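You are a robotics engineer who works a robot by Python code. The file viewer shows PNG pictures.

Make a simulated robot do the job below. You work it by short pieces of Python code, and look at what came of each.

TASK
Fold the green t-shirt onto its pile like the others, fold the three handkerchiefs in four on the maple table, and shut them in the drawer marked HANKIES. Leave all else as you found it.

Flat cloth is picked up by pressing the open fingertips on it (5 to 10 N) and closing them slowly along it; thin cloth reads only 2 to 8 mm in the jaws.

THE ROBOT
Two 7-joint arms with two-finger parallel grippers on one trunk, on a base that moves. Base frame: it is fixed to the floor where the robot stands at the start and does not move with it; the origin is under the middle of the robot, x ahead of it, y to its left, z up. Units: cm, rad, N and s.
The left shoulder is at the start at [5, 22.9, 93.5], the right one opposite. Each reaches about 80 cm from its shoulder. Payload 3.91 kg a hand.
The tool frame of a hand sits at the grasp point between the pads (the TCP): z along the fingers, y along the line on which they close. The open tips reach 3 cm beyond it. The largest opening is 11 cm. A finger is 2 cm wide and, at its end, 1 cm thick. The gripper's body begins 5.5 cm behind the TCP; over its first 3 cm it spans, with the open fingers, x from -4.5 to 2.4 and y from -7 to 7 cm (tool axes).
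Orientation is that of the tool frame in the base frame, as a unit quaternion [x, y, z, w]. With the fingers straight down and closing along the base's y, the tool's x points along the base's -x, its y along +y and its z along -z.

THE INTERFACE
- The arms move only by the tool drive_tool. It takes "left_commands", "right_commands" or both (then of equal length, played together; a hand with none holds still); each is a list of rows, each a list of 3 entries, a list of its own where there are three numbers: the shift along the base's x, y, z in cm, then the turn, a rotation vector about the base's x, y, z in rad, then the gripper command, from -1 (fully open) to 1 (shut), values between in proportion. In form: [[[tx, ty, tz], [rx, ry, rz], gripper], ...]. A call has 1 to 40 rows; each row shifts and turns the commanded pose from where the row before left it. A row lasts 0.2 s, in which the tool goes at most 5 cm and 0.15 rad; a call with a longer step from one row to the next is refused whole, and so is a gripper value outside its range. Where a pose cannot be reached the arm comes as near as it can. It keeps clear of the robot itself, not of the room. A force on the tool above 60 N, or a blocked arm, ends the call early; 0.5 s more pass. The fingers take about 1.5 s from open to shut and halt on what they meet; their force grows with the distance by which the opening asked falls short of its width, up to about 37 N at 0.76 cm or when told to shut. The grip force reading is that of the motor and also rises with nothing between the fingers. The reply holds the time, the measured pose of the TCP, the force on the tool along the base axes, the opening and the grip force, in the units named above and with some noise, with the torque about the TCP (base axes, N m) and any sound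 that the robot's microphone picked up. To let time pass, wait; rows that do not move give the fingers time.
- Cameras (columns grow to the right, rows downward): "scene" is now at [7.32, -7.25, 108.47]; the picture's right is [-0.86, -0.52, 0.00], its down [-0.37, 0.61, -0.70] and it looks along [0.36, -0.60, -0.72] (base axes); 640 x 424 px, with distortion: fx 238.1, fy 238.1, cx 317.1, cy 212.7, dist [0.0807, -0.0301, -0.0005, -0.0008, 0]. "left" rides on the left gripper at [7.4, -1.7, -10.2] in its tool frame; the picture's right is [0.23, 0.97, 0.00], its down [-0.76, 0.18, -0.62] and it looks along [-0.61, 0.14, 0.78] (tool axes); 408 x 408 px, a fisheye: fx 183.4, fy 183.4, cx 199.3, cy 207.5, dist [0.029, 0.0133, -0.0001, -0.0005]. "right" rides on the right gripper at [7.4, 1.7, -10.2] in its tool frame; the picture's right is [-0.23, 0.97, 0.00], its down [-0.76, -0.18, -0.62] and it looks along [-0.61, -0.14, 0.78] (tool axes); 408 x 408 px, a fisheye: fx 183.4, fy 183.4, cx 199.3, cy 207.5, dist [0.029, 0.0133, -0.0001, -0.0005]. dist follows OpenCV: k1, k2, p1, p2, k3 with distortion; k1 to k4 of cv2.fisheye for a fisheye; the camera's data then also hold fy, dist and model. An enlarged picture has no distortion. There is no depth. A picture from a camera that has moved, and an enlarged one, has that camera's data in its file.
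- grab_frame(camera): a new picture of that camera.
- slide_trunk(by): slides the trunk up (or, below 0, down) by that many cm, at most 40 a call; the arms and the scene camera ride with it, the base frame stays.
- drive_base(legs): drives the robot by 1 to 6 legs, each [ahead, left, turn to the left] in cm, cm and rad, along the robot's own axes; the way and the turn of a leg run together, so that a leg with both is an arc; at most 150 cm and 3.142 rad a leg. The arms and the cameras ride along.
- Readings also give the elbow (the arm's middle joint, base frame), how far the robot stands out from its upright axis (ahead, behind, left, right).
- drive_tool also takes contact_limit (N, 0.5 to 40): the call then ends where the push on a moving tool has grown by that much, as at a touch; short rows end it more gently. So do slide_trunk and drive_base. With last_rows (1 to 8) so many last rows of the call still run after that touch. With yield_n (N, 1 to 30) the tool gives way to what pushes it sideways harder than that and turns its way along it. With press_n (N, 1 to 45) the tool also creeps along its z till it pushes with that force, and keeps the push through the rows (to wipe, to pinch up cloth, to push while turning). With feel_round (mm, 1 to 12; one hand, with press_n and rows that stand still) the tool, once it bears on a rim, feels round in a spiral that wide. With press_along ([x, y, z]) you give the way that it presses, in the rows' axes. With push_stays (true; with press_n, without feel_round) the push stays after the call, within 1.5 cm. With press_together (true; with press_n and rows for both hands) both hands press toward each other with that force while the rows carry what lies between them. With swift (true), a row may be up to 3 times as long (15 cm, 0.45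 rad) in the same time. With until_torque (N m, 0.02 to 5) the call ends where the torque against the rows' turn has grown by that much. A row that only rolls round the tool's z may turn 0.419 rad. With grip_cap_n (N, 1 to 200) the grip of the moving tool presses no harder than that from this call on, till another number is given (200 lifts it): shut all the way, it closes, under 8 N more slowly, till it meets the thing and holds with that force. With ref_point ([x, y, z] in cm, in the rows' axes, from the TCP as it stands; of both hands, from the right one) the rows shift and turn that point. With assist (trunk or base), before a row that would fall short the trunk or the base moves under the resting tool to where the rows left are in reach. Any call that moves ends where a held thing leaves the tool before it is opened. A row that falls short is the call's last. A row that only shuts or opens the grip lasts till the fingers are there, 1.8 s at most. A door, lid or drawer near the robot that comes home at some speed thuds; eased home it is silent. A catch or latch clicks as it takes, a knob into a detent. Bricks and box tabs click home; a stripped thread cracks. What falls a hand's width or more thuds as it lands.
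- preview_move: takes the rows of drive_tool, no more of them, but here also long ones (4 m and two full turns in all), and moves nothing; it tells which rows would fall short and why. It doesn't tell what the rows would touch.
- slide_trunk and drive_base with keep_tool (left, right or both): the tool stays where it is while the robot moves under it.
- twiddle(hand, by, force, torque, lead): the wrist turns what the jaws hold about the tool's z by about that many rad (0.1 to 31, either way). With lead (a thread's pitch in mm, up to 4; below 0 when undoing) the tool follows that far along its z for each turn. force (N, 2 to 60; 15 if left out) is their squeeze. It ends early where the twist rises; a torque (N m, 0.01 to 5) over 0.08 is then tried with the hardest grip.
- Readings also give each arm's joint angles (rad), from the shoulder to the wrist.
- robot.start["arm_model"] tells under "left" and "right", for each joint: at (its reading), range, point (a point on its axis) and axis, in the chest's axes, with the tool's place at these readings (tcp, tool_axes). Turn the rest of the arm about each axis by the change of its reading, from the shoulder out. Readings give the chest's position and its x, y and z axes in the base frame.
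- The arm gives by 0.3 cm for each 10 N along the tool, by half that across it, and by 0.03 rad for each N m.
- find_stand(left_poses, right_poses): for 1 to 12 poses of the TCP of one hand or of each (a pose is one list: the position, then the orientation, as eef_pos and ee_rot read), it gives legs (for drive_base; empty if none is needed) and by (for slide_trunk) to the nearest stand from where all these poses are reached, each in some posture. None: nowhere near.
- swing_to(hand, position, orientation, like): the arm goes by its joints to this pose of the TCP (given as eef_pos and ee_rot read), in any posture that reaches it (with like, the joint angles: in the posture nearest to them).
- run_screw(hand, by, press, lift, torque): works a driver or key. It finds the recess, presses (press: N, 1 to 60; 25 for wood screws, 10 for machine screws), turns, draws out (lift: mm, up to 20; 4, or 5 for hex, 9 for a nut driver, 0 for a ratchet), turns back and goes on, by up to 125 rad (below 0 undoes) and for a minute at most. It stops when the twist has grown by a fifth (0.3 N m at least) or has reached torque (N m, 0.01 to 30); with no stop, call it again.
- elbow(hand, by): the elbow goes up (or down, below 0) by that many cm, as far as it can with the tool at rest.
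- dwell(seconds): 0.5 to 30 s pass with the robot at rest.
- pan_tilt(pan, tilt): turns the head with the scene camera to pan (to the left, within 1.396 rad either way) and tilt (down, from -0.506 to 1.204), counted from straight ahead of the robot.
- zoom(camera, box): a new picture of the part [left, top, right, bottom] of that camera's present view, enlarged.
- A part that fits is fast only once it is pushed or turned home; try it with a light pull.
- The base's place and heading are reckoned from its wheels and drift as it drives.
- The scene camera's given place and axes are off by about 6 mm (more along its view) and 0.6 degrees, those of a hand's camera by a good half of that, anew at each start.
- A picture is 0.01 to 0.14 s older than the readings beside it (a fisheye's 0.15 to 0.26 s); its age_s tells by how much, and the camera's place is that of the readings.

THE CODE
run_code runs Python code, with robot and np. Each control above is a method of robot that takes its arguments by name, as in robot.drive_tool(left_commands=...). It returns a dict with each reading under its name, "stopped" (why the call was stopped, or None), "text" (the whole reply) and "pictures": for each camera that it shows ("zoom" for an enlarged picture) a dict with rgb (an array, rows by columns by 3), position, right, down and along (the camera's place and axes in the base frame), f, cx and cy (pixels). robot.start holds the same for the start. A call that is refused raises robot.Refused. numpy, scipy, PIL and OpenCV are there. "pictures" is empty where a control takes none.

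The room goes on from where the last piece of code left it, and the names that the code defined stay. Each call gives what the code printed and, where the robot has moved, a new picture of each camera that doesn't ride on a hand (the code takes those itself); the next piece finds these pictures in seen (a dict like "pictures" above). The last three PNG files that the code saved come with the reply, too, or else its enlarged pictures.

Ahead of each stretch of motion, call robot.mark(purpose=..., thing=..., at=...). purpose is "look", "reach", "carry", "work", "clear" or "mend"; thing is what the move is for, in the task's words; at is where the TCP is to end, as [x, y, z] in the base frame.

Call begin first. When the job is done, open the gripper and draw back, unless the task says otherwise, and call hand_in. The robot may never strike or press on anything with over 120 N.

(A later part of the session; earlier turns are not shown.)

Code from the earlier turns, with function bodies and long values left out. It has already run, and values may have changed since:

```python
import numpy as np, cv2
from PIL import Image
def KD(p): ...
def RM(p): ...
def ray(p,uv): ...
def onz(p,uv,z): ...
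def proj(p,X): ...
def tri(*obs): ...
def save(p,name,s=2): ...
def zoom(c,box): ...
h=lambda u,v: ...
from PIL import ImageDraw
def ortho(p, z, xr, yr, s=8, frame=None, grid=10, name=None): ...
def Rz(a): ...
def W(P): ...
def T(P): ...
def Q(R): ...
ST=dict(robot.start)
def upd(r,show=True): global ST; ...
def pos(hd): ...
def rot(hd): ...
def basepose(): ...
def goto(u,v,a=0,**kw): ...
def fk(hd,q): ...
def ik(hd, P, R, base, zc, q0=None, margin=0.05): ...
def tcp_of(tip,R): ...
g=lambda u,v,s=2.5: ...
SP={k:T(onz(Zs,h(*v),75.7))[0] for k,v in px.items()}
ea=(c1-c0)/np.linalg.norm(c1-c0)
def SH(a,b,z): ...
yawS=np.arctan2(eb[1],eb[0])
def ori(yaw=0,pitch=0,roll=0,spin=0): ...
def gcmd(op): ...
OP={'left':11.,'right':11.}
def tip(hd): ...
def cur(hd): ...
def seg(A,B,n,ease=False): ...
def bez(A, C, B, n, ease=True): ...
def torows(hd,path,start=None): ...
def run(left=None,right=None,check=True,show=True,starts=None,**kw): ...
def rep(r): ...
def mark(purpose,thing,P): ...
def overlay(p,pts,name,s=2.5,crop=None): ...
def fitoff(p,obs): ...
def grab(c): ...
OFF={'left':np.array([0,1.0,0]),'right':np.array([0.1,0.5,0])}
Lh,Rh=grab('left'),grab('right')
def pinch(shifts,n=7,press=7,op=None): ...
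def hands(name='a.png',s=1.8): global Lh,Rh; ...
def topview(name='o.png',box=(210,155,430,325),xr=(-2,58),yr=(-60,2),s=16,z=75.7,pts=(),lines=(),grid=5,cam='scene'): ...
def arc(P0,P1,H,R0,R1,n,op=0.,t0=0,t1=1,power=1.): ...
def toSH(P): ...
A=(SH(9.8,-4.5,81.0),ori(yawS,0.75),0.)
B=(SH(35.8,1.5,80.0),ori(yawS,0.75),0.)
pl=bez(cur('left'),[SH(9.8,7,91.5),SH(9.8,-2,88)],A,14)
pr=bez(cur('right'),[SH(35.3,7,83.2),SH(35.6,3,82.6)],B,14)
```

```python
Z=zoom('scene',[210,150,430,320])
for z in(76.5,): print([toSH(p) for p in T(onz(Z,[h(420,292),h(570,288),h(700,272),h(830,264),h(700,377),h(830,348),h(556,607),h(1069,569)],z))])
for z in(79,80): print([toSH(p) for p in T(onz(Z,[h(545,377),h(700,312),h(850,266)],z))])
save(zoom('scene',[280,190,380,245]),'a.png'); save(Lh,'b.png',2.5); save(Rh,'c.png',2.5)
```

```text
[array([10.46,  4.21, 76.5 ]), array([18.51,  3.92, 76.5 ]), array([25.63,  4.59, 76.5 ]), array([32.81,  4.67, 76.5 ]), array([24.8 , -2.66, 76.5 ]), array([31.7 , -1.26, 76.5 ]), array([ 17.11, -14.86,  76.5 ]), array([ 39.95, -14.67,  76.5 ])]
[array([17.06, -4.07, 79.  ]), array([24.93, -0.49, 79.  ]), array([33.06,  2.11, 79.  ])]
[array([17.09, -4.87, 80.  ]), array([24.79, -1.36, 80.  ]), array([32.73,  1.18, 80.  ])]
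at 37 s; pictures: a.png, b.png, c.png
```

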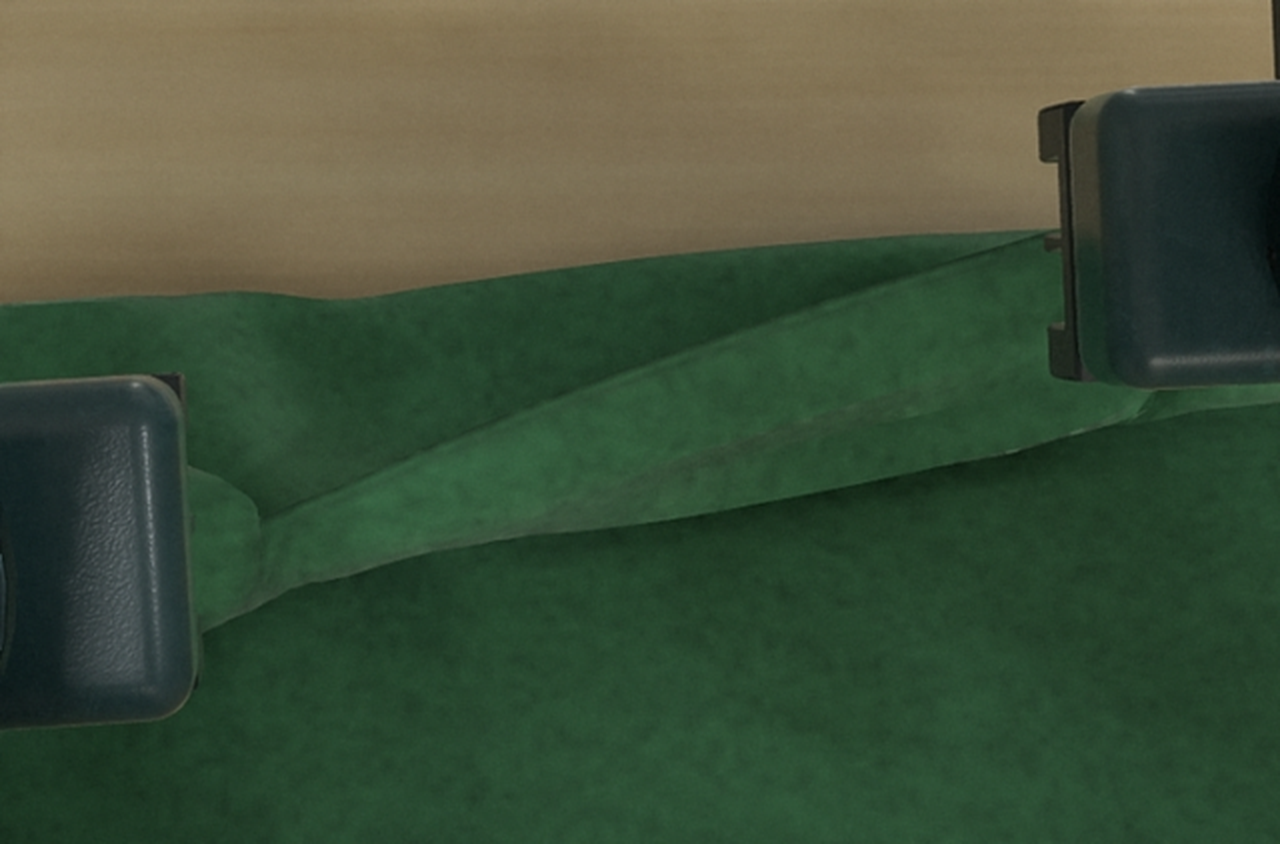

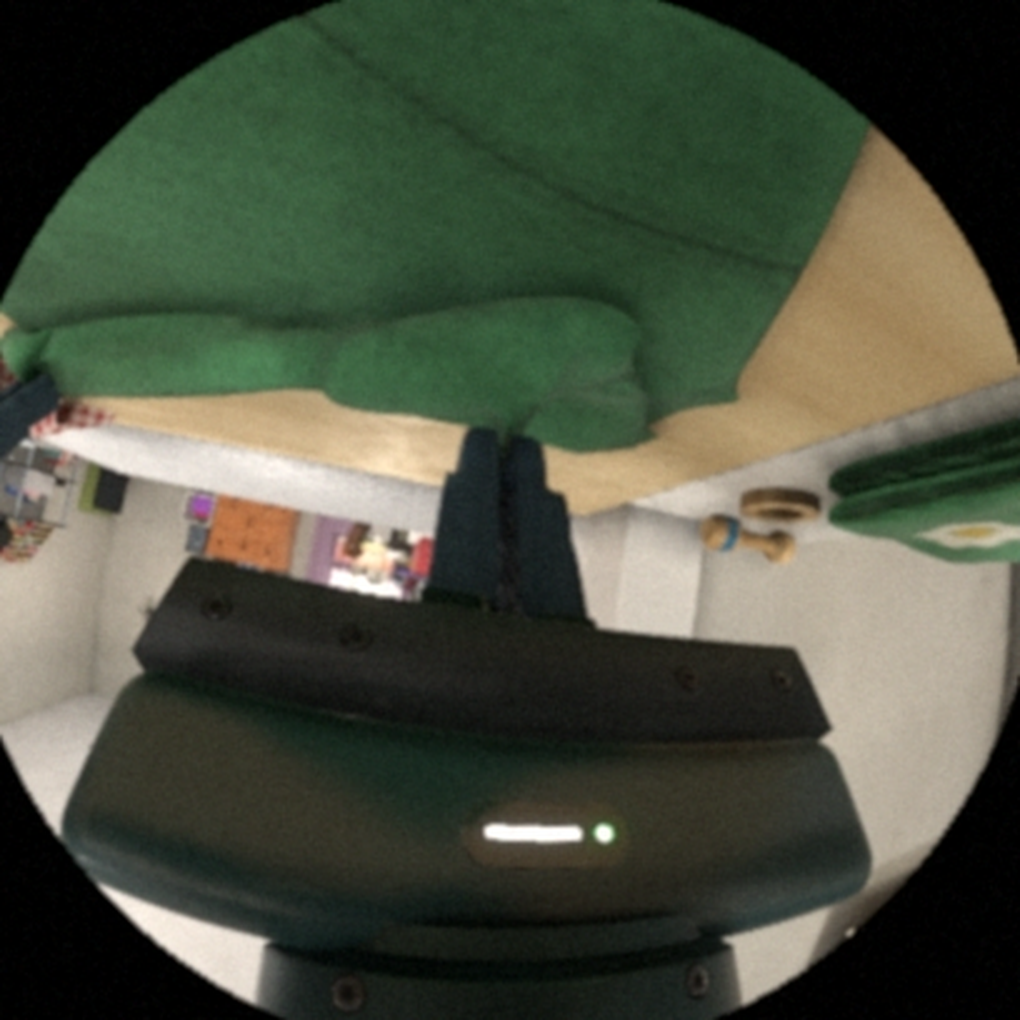

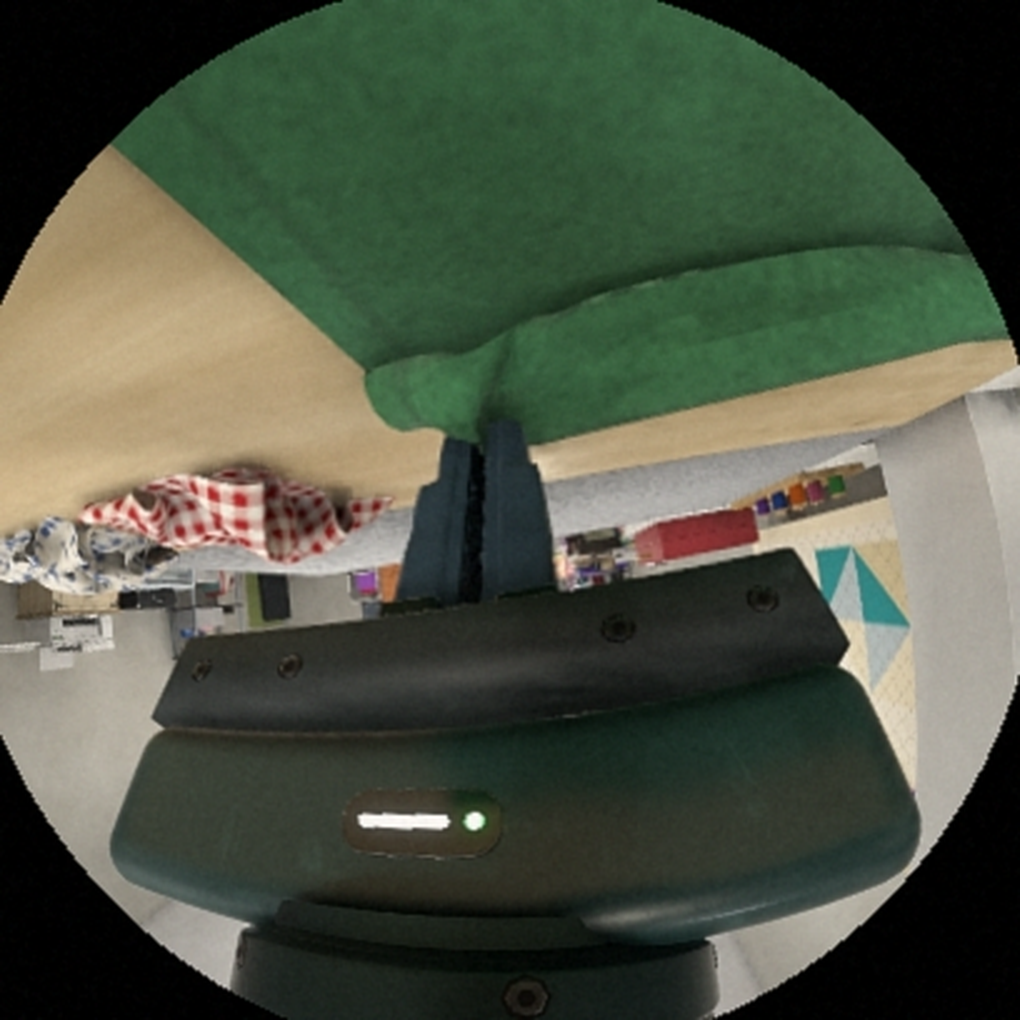

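```python
mark('mend','green t-shirt, re-hang the far flap',SH(10,14,92))
A=(SH(10.2,14.5,89.3),ori(yawS,0.3,0,np.pi/2),0.); B=(SH(35.0,11.0,81.5),ori(yawS,0.3,0,-np.pi/2),0.)
pl=bez(cur('left'),[SH(10,-1,88),SH(10,7,91.5)],A,18); pr=bez(cur('right'),[SH(35.4,3,82.6),SH(35,7,83.2)],B,18)
print([round(float(np.linalg.norm(a[0]-b[0])),1) for a,b in zip(pl,pr)])
r=run(pl,pr); hands(); save(zoom('scene',[210,130,430,300]),'b.png'); print(ST['left_joint angles'],ST['right_joint angles'])
```

```text
[26.6, 26.5, 26.4, 26.3, 26.2, 26.2, 26.1, 26.1, 26.1, 26.1, 26.1, 26.1, 26.1, 26.2, 26.2, 26.2, 26.2, 26.2]
t=40.6 stop=None | l tip[ 39.45 -14.74  89.31] F=[ 0.13 -0.06 -0.1 ] gap=0.33 gf=36.8 | r tip[ 37.78 -39.83  81.5 ] F=[ 0.5   0.08 -0.4 ] gap=0.3 gf=37.3 
   >> ['stops so far: 1']
[1.342, 0.265, -1.086, 1.089, 0.953, -1.609, 2.318] [1.044, 0.255, -0.817, 1.189, -2.454, 1.604, -1.047]
at 41 s; pictures: scene, a.png, b.png
```

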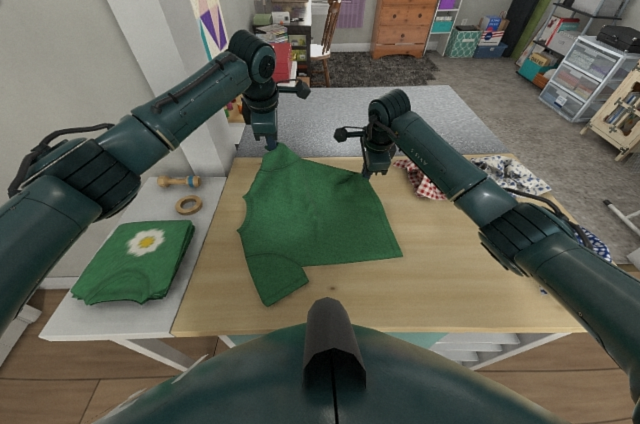

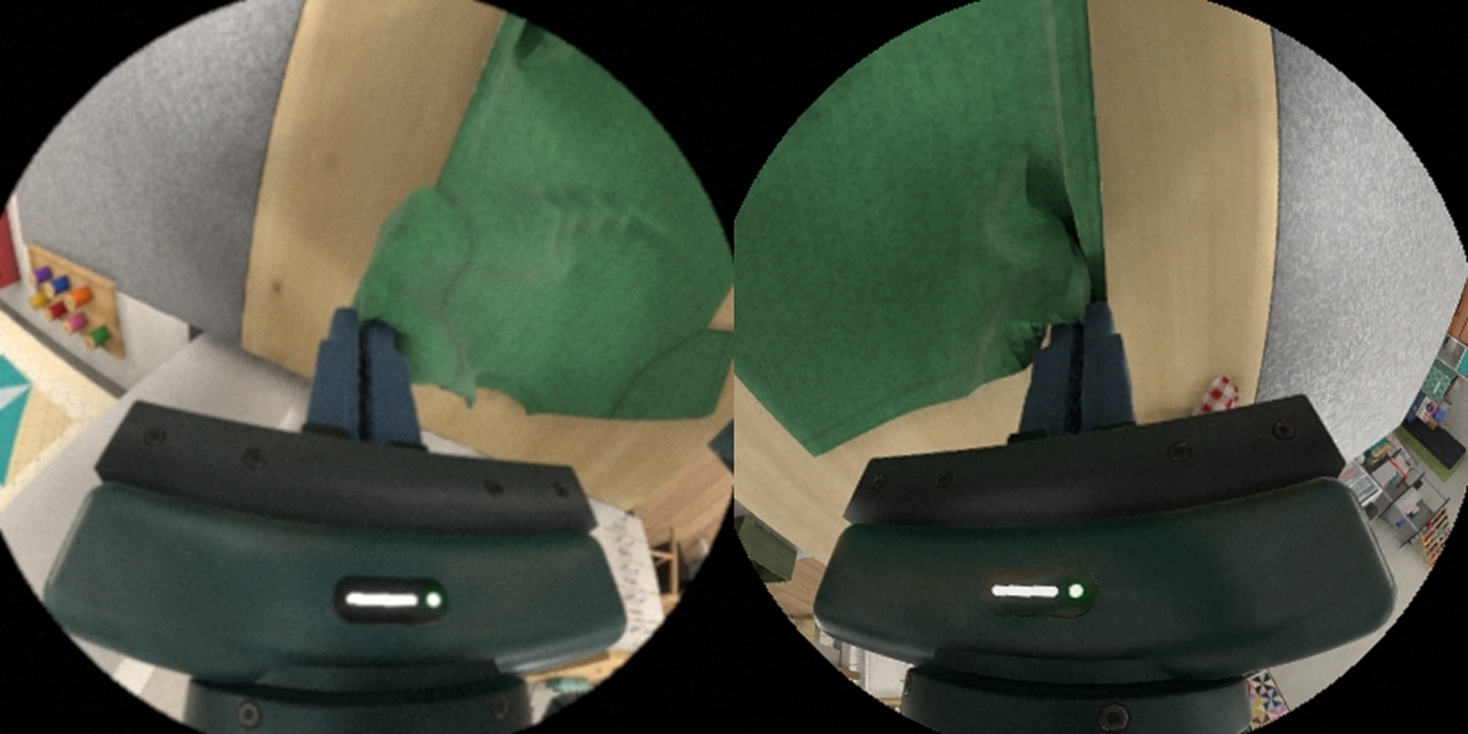

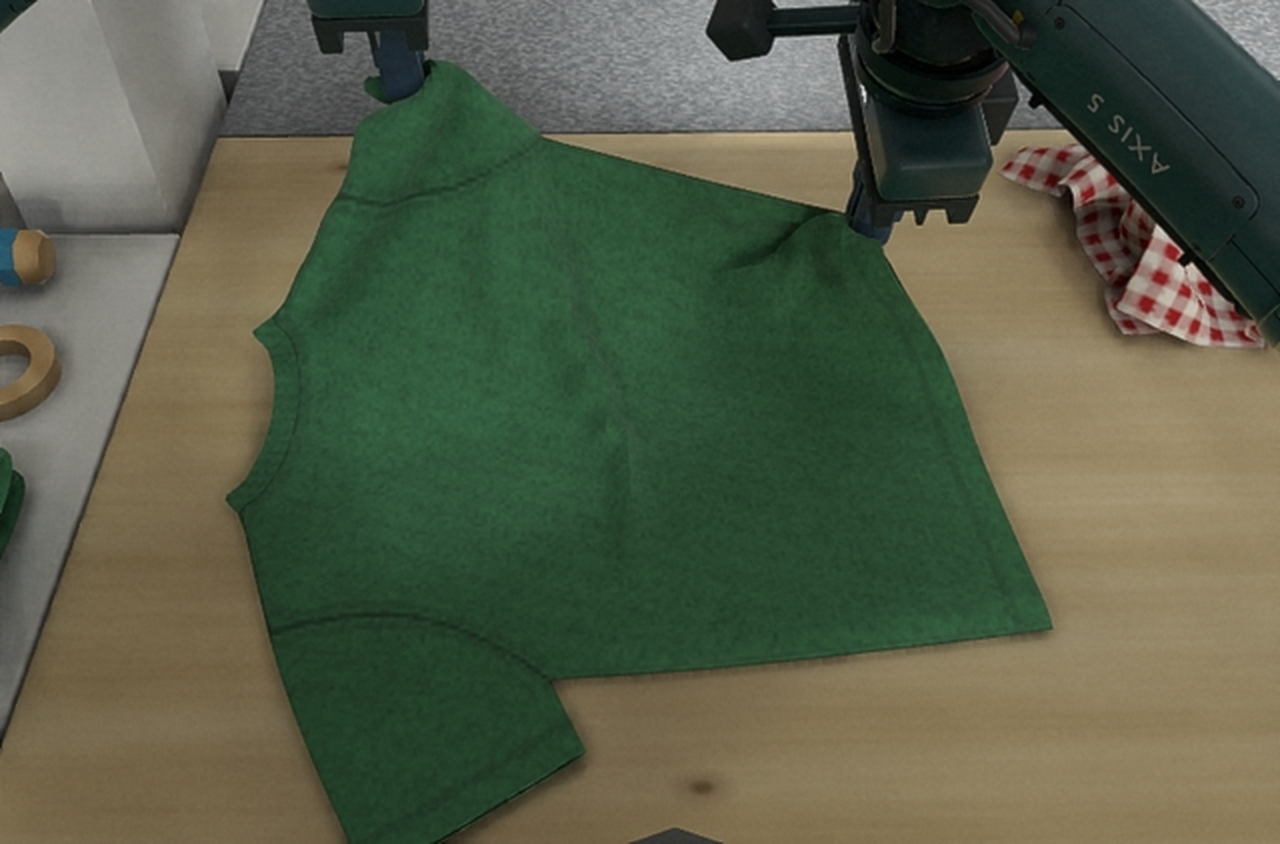

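```python
Z=zoom('scene',[210,130,430,300])
print([toSH(p) for p in T(onz(Z,[h(227,498),h(553,680),h(1053,629),h(585,752)],75.7))])
for hd,sp in(('left',np.pi/2),('left',-np.pi/2)):
  for u in(-2,-5,-8,-11):
    R=ori(yawS,0,0,sp)
    pl=seg(cur('left'),([15,-19,86],R,0.),14)+seg(([15,-19,86],R,0.),([u,-19,77.5],R,0.),10)
    print(sp,u,robot.preview_move(left_commands=torows('left',pl))['text'])
for zc in(100,104,109):
  for bv in(-27,-35):
    out=[]
    for u in(34,36,38,40):
        R=ori(yawS,0,0,np.pi/2); q,e=ik('left',tcp_of([u,-17.5,76],R),R,(-25.2,bv,0),zc); out.append((round(e,1),round(float(q[3]),2)))
    print(zc,bv,out)
```

```text
[array([ 0.86, -1.78, 75.7 ]), array([ 16.98, -13.22,  75.7 ]), array([ 40.2 , -12.28,  75.7 ]), array([ 18.24, -16.77,  75.7 ])]
1.5707963267948966 -2 left hand would fall short: row 19, 20, 21, 22, 23, 24 (row 19: joint 3, 7 at its end (1 is at the shoulder); short by 0.7 cm and 0.0 rad; another posture of the arm reaches the last pose; with assist the robot looks for a place from which the rows are in reach)
1.5707963267948966 -5 left hand would fall short: row 19, 20, 21, 22, 23, 24 (row 19: joint 3, 7 at its end (1 is at the shoulder); short by 1.6 cm and 0.0 rad; another posture of the arm reaches the last pose; with assist the robot looks for a place from which the rows are in reach)
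1.5707963267948966 -8 left hand would fall short: row 19, 20, 21, 22, 23, 24 (row 19: joint 3, 7 at its end (1 is at the shoulder); short by 2.5 cm and 0.0 rad; the last pose is in reach with the trunk moved by 5.0 cm; with assist the robot looks for a place from which the rows are in reach)
1.5707963267948966 -11 left hand would fall short: row 18, 19, 20, 21, 23, 24 (row 18: joint 3, 7 at its end (1 is at the shoulder); short by 0.7 cm and 0.0 rad; no clear posture reaches the last pose from here; it does with the base -7.1 cm ahead and 7.1 to the left; it does with the tool turned by [0.14, 0.506, 0.0] rad about the base axes; with assist the robot looks for a place from which the rows are in reach)
-1.5707963267948966 -2 every row is in reach
-1.5707963267948966 -5 every row is in reach
-1.5707963267948966 -8 left hand would fall short: row 24 (row 24: joint 4 at its end (1 is at the shoulder); short by 2.5 cm and 0.0 rad; the last pose is in reach with the trunk moved by 5.0 cm; with assist the robot looks for a place from which the rows are in reach)
-1.5707963267948966 -11 left hand would fall short: row 22, 23, 24 (row 22: joint 4 at its end (1 is at the shoulder); short by 0.8 cm and 0.0 rad; no clear posture reaches the last pose from here; it does with the base -7.1 cm ahead and 7.1 to the left; it does with the tool turned by [0.14, 0.506, 0.0] rad about the base axes; with assist the robot looks for a place from which the rows are in reach)
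100 -27 [(0.0, 0.97), (0.0, 0.79), (0.0, 0.56), (0.4, 0.13)]
100 -35 [(0.0, 1.07), (0.0, 0.92), (0.0, 0.73), (0.0, 0.43)]
104 -27 [(0.0, 0.94), (0.0, 0.77), (0.0, 0.52), (0.6, 0.13)]
104 -35 [(0.0, 1.05), (0.0, 0.89), (0.0, 0.69), (0.0, 0.37)]
109 -27 [(0.0, 0.88), (0.0, 0.69), (0.0, 0.37), (1.1, 0.09)]
109 -35 [(0.0, 0.99), (0.0, 0.82), (0.0, 0.6), (0.2, 0.13)]
at 42 s; pictures: scene, 105_zoom.png
```

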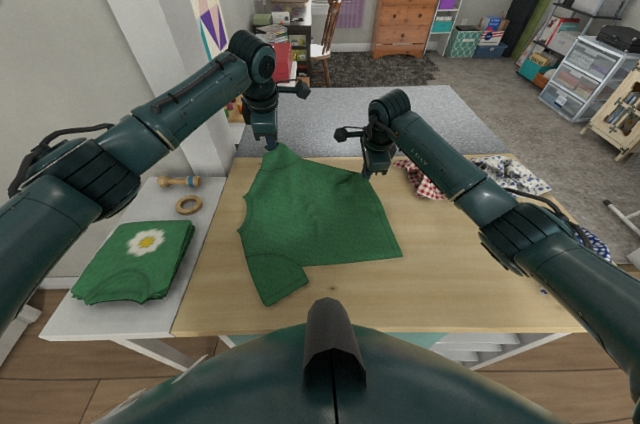

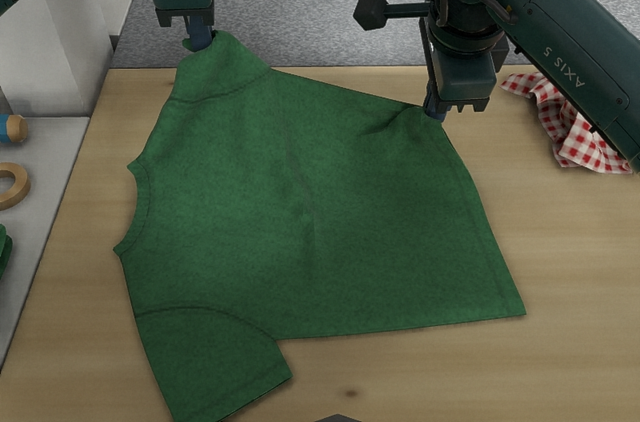

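```python
mark('mend','green t-shirt, lay the far side flat again',SH(12.6,23.5,79.5))
A=(SH(12.6,23.3,76.9)+OFF['left'],ori(yawS,0.58),0.); B=(SH(35.6,16.0,77.2)+OFF['right'],ori(yawS,0.45),0.)
pl=bez(cur('left'),[SH(11,21,84)],A,15); pr=bez(cur('right'),[SH(35,14.3,80)],B,15)
A2=(A[0]-1.8*ea,A[1],4.); B2=(B[0]+1.8*ea,B[1],4.)
pl+=seg(A,A2,5); pr+=seg(B,B2,5)
A3=(A2[0]+[-2,0,6],A[1],4.); B3=(B2[0]+[-2,0,6],B[1],4.)
pl+=bez(A2,[A2[0]+[0,0,4]],A3,4); pr+=bez(B2,[B2[0]+[0,0,4]],B3,4)
r=run(pl,pr); hands(); Z=topview(z=76.1,pts=SP.values())
```

```text
t=46.9 stop=None | l tip[ 46.36 -13.54  82.9 ] F=[ 0.41  0.04 -0.2 ] gap=3.99 gf=0.0 | r tip[ 41.19 -41.33  83.22] F=[ 0.57 -0.11 -0.7 ] gap=4.06 gf=0.2 
   >> ['stops so far: 1']
at 47 s; pictures: scene, a.png, o.png
```

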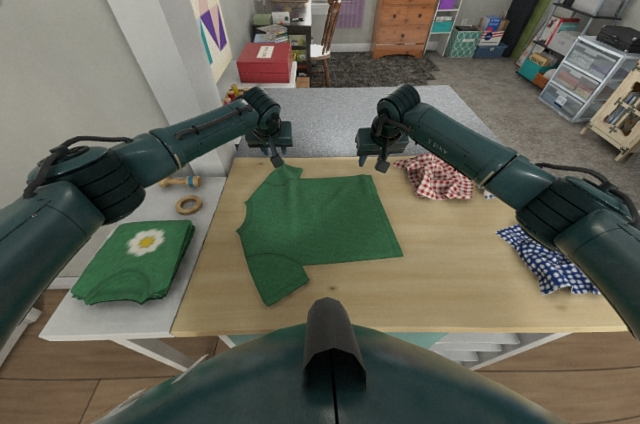

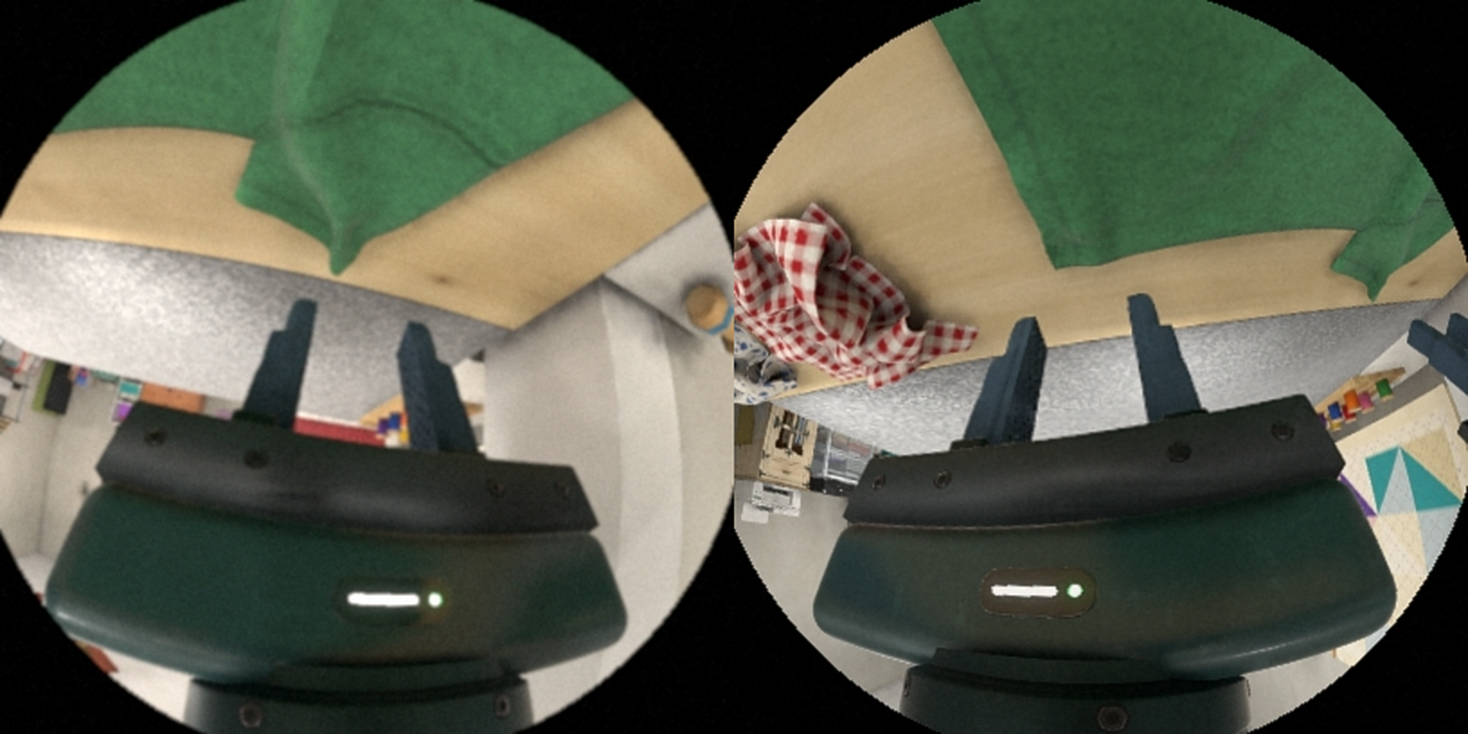

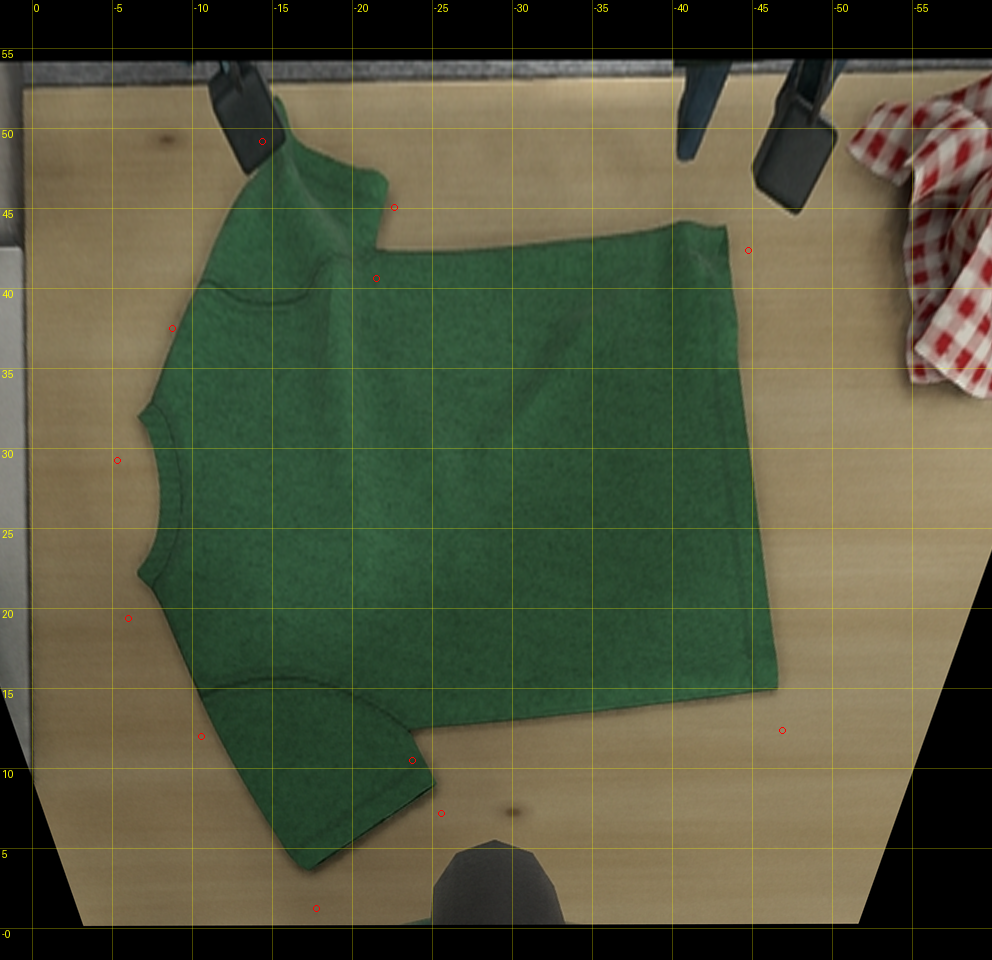

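```python
yw=0.09
nb=np.array([np.cos(yw),np.sin(yw),0]); na=np.array([np.sin(yw),-np.cos(yw),0])
Rb=ori(yw,0.04,0,-np.pi/2)
eL=np.array([5.3,-19.7,0])+np.array([0,.8,0]); eR=np.array([14.85,-44.8,0])+np.array([0.1,.4,0])
gl=(eL+0.3*nb+[0,0,78.3],Rb,3.4); gr=(eR+0.2*nb+[0,0,78.6],Rb,3.4)
mark('reach','green t-shirt, near cuff and hem corner',gl[0]+[0,0,3])
pl=bez(cur('left'),[[25,-15,88],[8,-18.5,85]],gl,17); pr=bez(cur('right'),[[30,-44,87],[16,-44.4,85]],gr,17)
r=run(pl,pr); print(ST['left_joint angles'],ST['right_joint angles'])
def tipmarks(hd,z):
    R=rot(hd); t=pos(hd)+3*R[:,2]; o=ST[hd+'_finger_gap']/2
    P=np.array([T(t+sx*R[:,0]+sy*R[:,1]) for sx in(-1,1) for sy in(-o,o,-o-1,o+1)]); P[:,2]=z; return P
def handtop(hd,z=76.2,half=9,s=36,name=None,c=None):
    p=grab(hd); c=tip(hd) if c is None else c
    xr=(c[0]-half,c[0]+half); yr=(c[1]-half,c[1]+half); name=name or hd+'.png'
    ortho(p,z,xr,yr,s,frame=W,name=name,grid=2)
    I=Image.open(name); d=ImageDraw.Draw(I)
    for v in tipmarks(hd,z):
        x,y=(yr[1]-v[1])*s,(xr[1]-v[0])*s; d.ellipse([x-3,y-3,x+3,y+3],outline=(255,0,0))
    I.save(name); return np.array(I)
def tops(zl=76.2,zr=76.6,half=9,s=36):
    a=handtop('left',zl,half,s,'o.png'); b=handtop('right',zr,half,s,'o.png'); n=min(len(a),len(b)); Image.fromarray(np.hstack([a[:n],b[:n]])).save('o.png')
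hands(); tops()
```

```text
t=50.8 stop=None | l tip[  5.69 -18.92  78.3 ] F=[0.41 0.04 0.  ] gap=3.37 gf=0.3 | r tip[ 15.18 -44.33  78.52] F=[-0.14  0.38  0.1 ] gap=3.46 gf=0.0 
   >> ['stops so far: 1']
[1.306, 0.567, -1.649, 2.224, 1.225, -1.539, 0.192] [0.929, 0.77, -1.103, 2.018, -2.018, 1.728, -0.557]
at 51 s; pictures: scene, a.png, o.png
```

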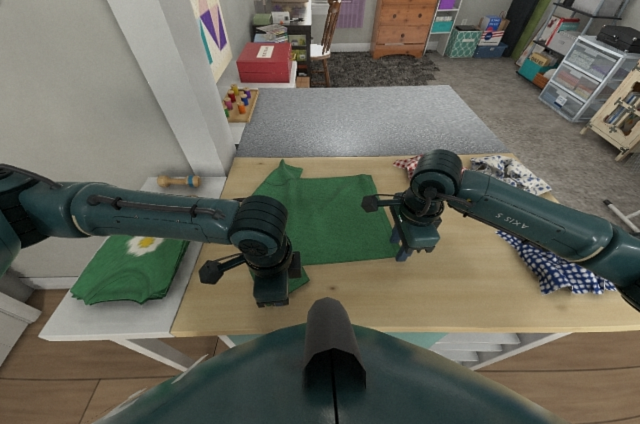

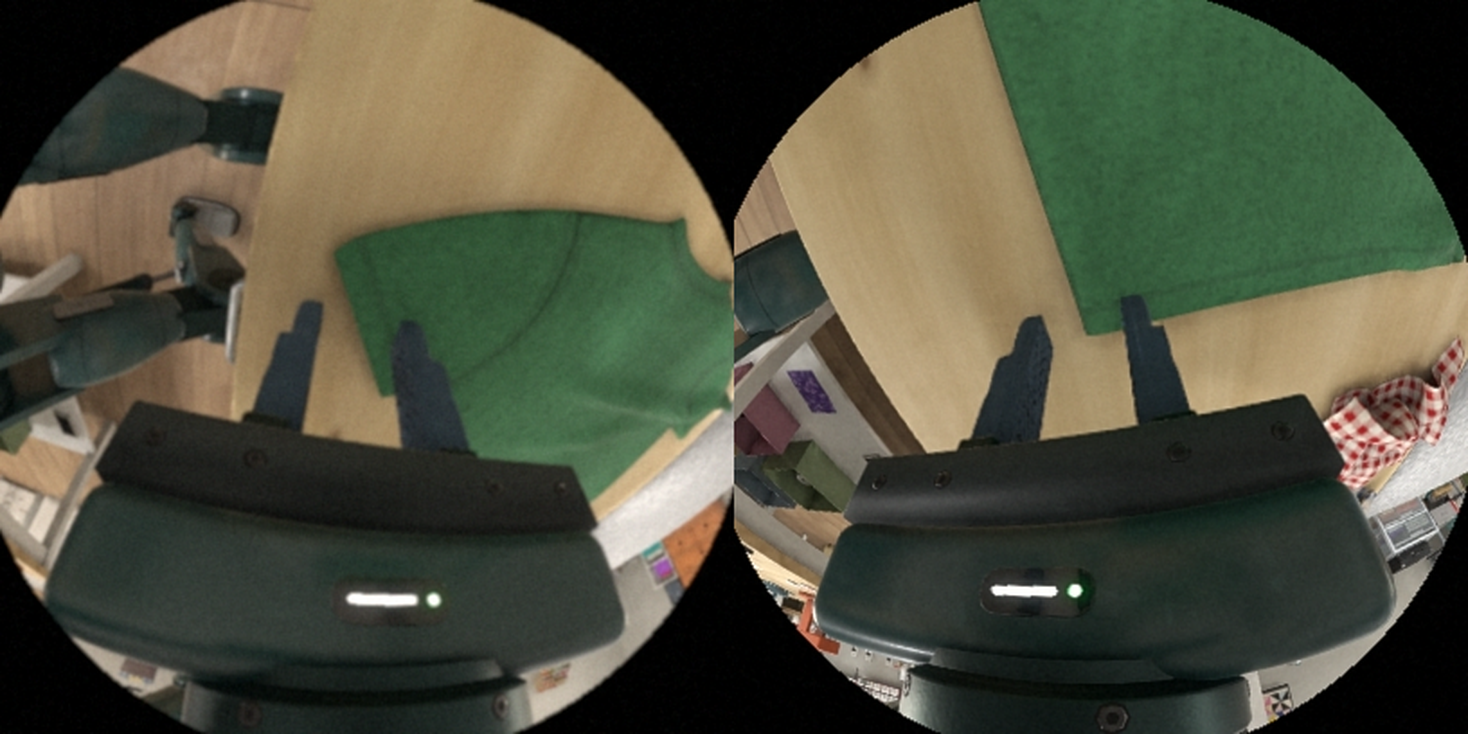

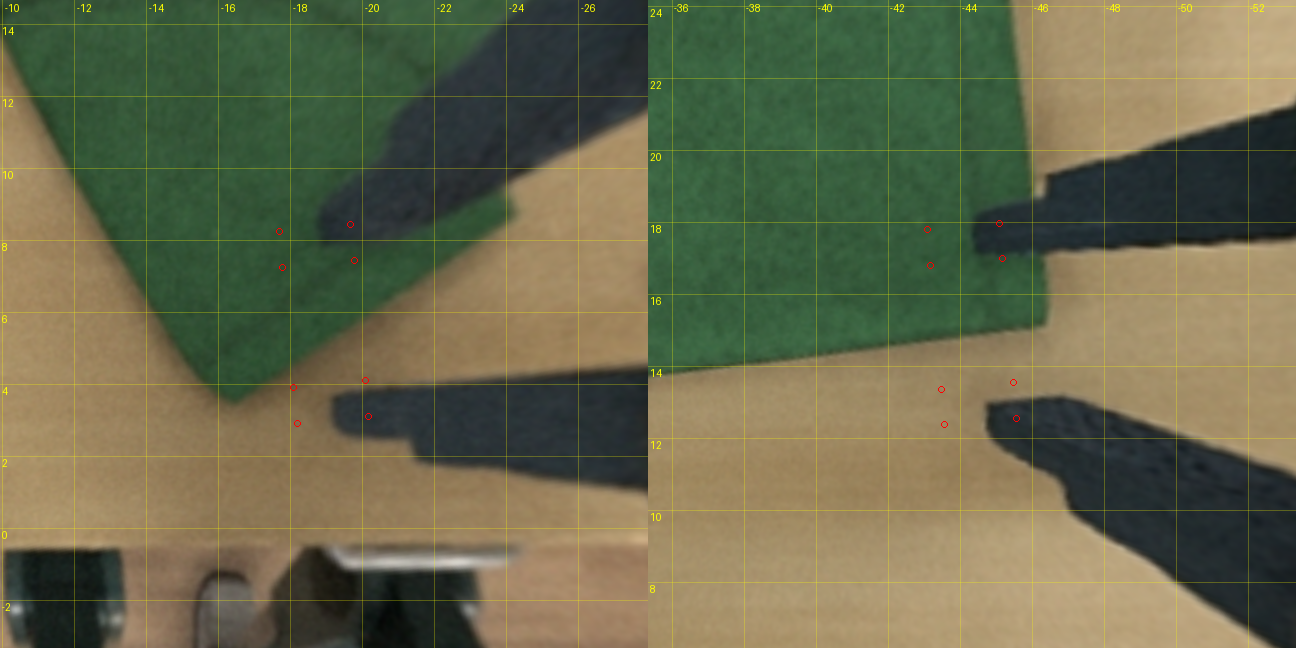

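```python
def press(hds,n=4,N=7):
    a={hd+'_commands':[[[0,0,0],[0,0,0],gcmd(OP[hd])]]*n for hd in hds}
    return upd(robot.drive_tool(**a,press_n=N,press_along=[0,0,-1]))
mark('work','green t-shirt, pinch near cuff and hem',tip('left')+[1.5,0,1])
gl=(np.r_[tip('left')[:2],76.7],Rb,3.4); gr=(np.r_[tip('right')[:2]+[0,-.2],77.1],Rb,3.4)
r=run(seg(cur('left'),gl,2),seg(cur('right'),gr,2))
r=press(['left','right'])
r=pinch({'left':1.5*nb,'right':1.5*nb},n=6); hands()
```

```text
t=51.7 stop=None | l tip[  5.65 -18.94  76.68] F=[0.28 0.1  0.1 ] gap=3.37 gf=0.1 | r tip[ 15.19 -44.56  77.14] F=[0.28 0.1  0.  ] gap=3.46 gf=0.0 
   >> ['stops so far: 1']
t=52.9 stop=None | l tip[  5.66 -18.93  76.05] F=[0.29 0.96 7.9 ] gap=3.37 gf=0.1 | r tip[ 15.22 -44.59  76.22] F=[-0.32 -0.01  4.3 ] gap=3.46 gf=0.1 
   >> ['stops so far: 1']
t=54.7 stop=None | l tip[  7.03 -18.85  76.14] F=[-0.61 -0.65  4.4 ] gap=0.23 gf=36.8 | r tip[ 16.64 -44.38  76.27] F=[-2.12 -0.03  7.8 ] gap=0.2 gf=36.7 
   >> ['stops so far: 1']
at 55 s; pictures: scene, a.png
```

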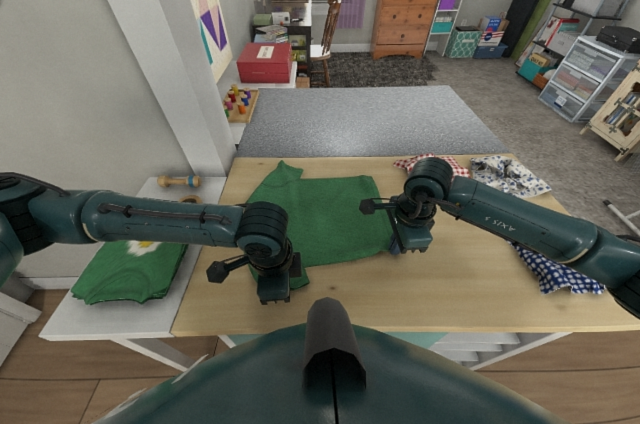

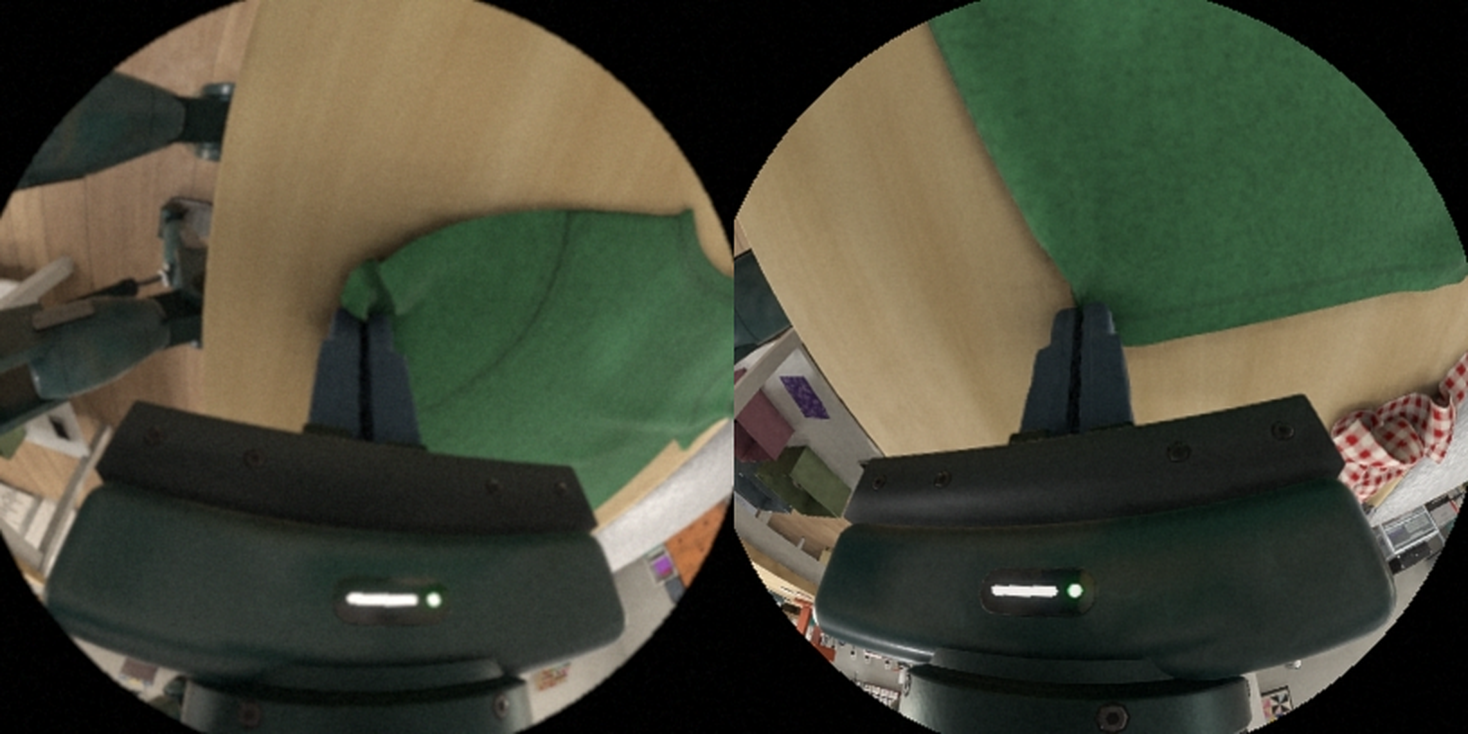

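```python
tl,tr=tip('left'),tip('right')
A=(tl+[-12,0.2,1.8],Rb,0.); B=(tr+[-12.4,-0.3,1.5],Rb,0.)
mark('work','green t-shirt, draw it nearer',A[0]+[0,0,3])
pl=bez(cur('left'),[tl+[-1,0,2]],A,10); pr=bez(cur('right'),[tr+[-1,-.3,1.8]],B,10)
r=run(pl,pr); hands(); Z=topview(z=76.1,box=(200,175,430,340),xr=(-8,48))
```

```text
t=57.2 stop=None | l tip[ -4.9  -18.59  77.69] F=[ 0.48 -0.14 -0.2 ] gap=0.23 gf=37.2 | r tip[  4.27 -44.71  77.48] F=[-0.14  0.38 -0.2 ] gap=0.2 gf=35.9 
   >> ['stops so far: 1']
at 57 s; pictures: scene, a.png, o.png
```

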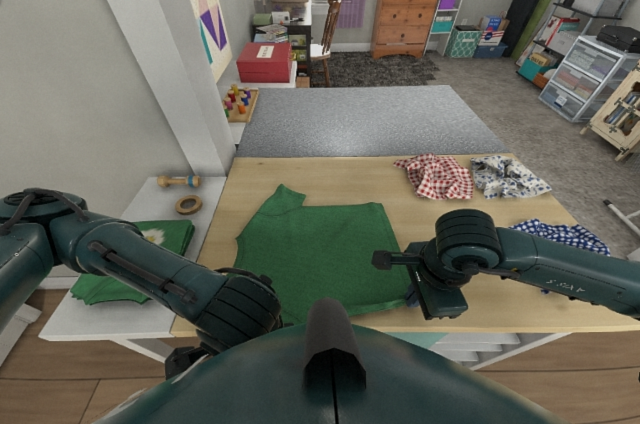

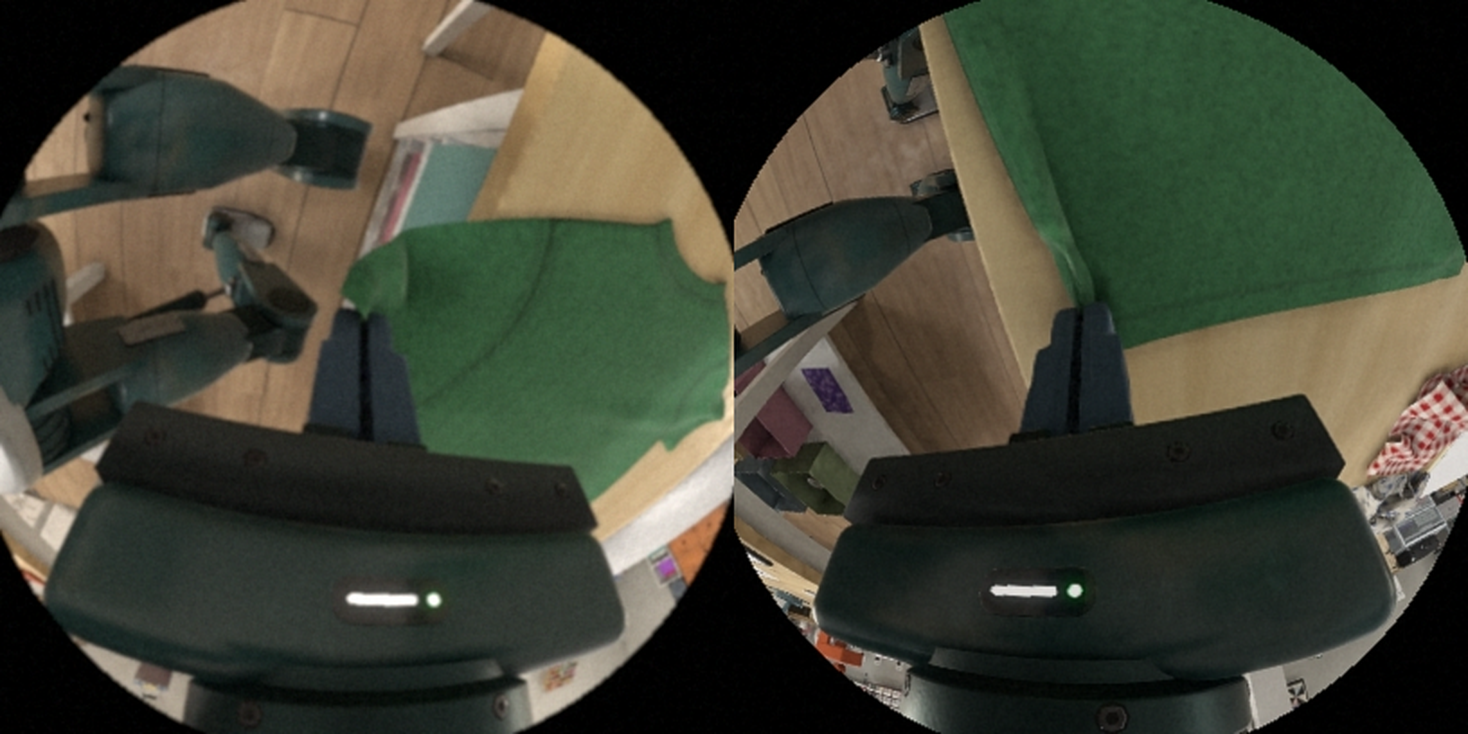

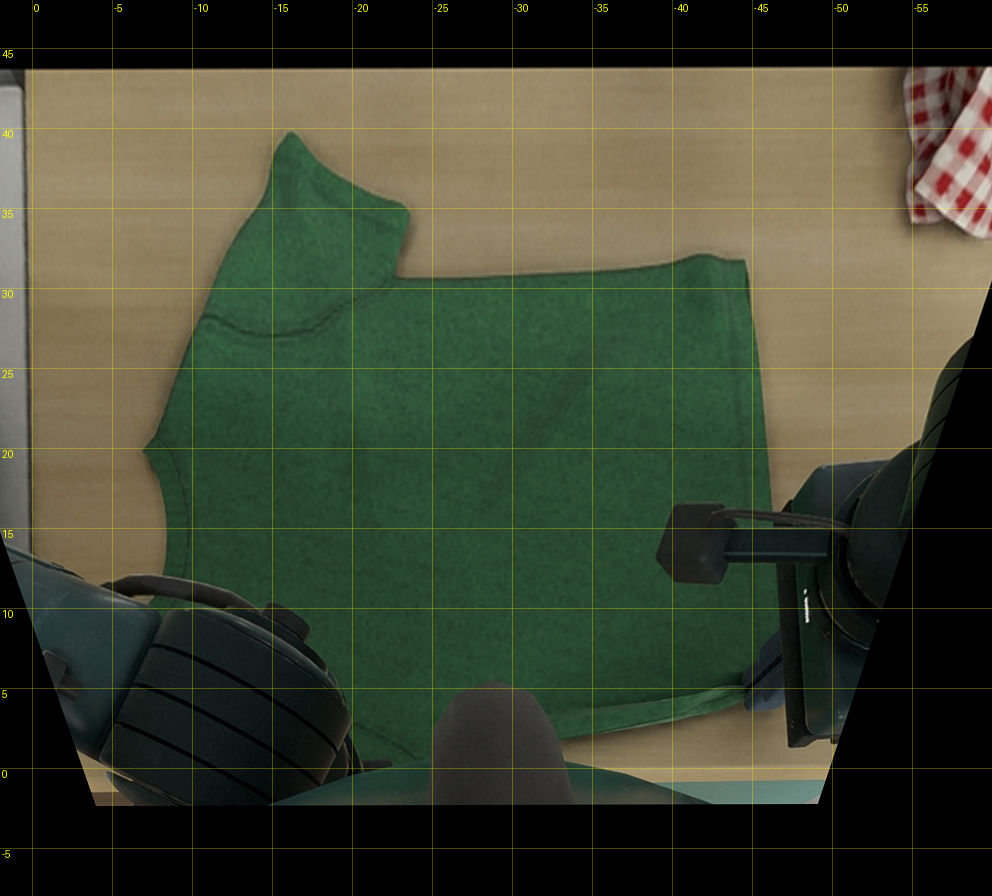

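```python
c0=np.array([14.9,-6.9,76]); yw=0.05; ea=np.array([np.sin(yw),-np.cos(yw),0]); eb=np.array([np.cos(yw),np.sin(yw),0])
tl,tr=tip('left'),tip('right'); sl,sr=toSH(tl),toSH(tr); print(sl,sr)
Re=ori(yw,-0.65,0,-np.pi/2)
EL=SH(sl[0],3.0,78.0); ER=SH(sr[0],-4.6,77.8)
pl=arc(tl,EL,11.2,rot('left'),Re,20); pr=arc(tr,ER,3.6,rot('right'),Re,20)
print([round(float(np.linalg.norm(a[0]-b[0])),1) for a,b in zip(pl,pr)])
mark('work','green t-shirt, fold near side in',EL+[2,0,2.4])
r=run(pl,pr); hands(); save(zoom('scene',[200,170,430,340]),'b.png')
```

```text
[ 10.69 -20.36  77.69] [ 37.23 -12.5   77.48]
[27.7, 27.7, 27.7, 27.7, 27.7, 27.7, 27.7, 27.7, 27.7, 27.7, 27.7, 27.7, 27.7, 27.6, 27.6, 27.6, 27.6, 27.6, 27.6, 27.6]
t=61.9 stop=None | l tip[ 18.44 -17.33  77.93] F=[-0.07  0.19  0.3 ] gap=0.23 gf=36.9 | r tip[ 12.18 -44.35  77.86] F=[-1.05  0.26  1.1 ] gap=0.2 gf=36.1 
   >> ['stops so far: 1']
at 62 s; pictures: scene, a.png, b.png
```

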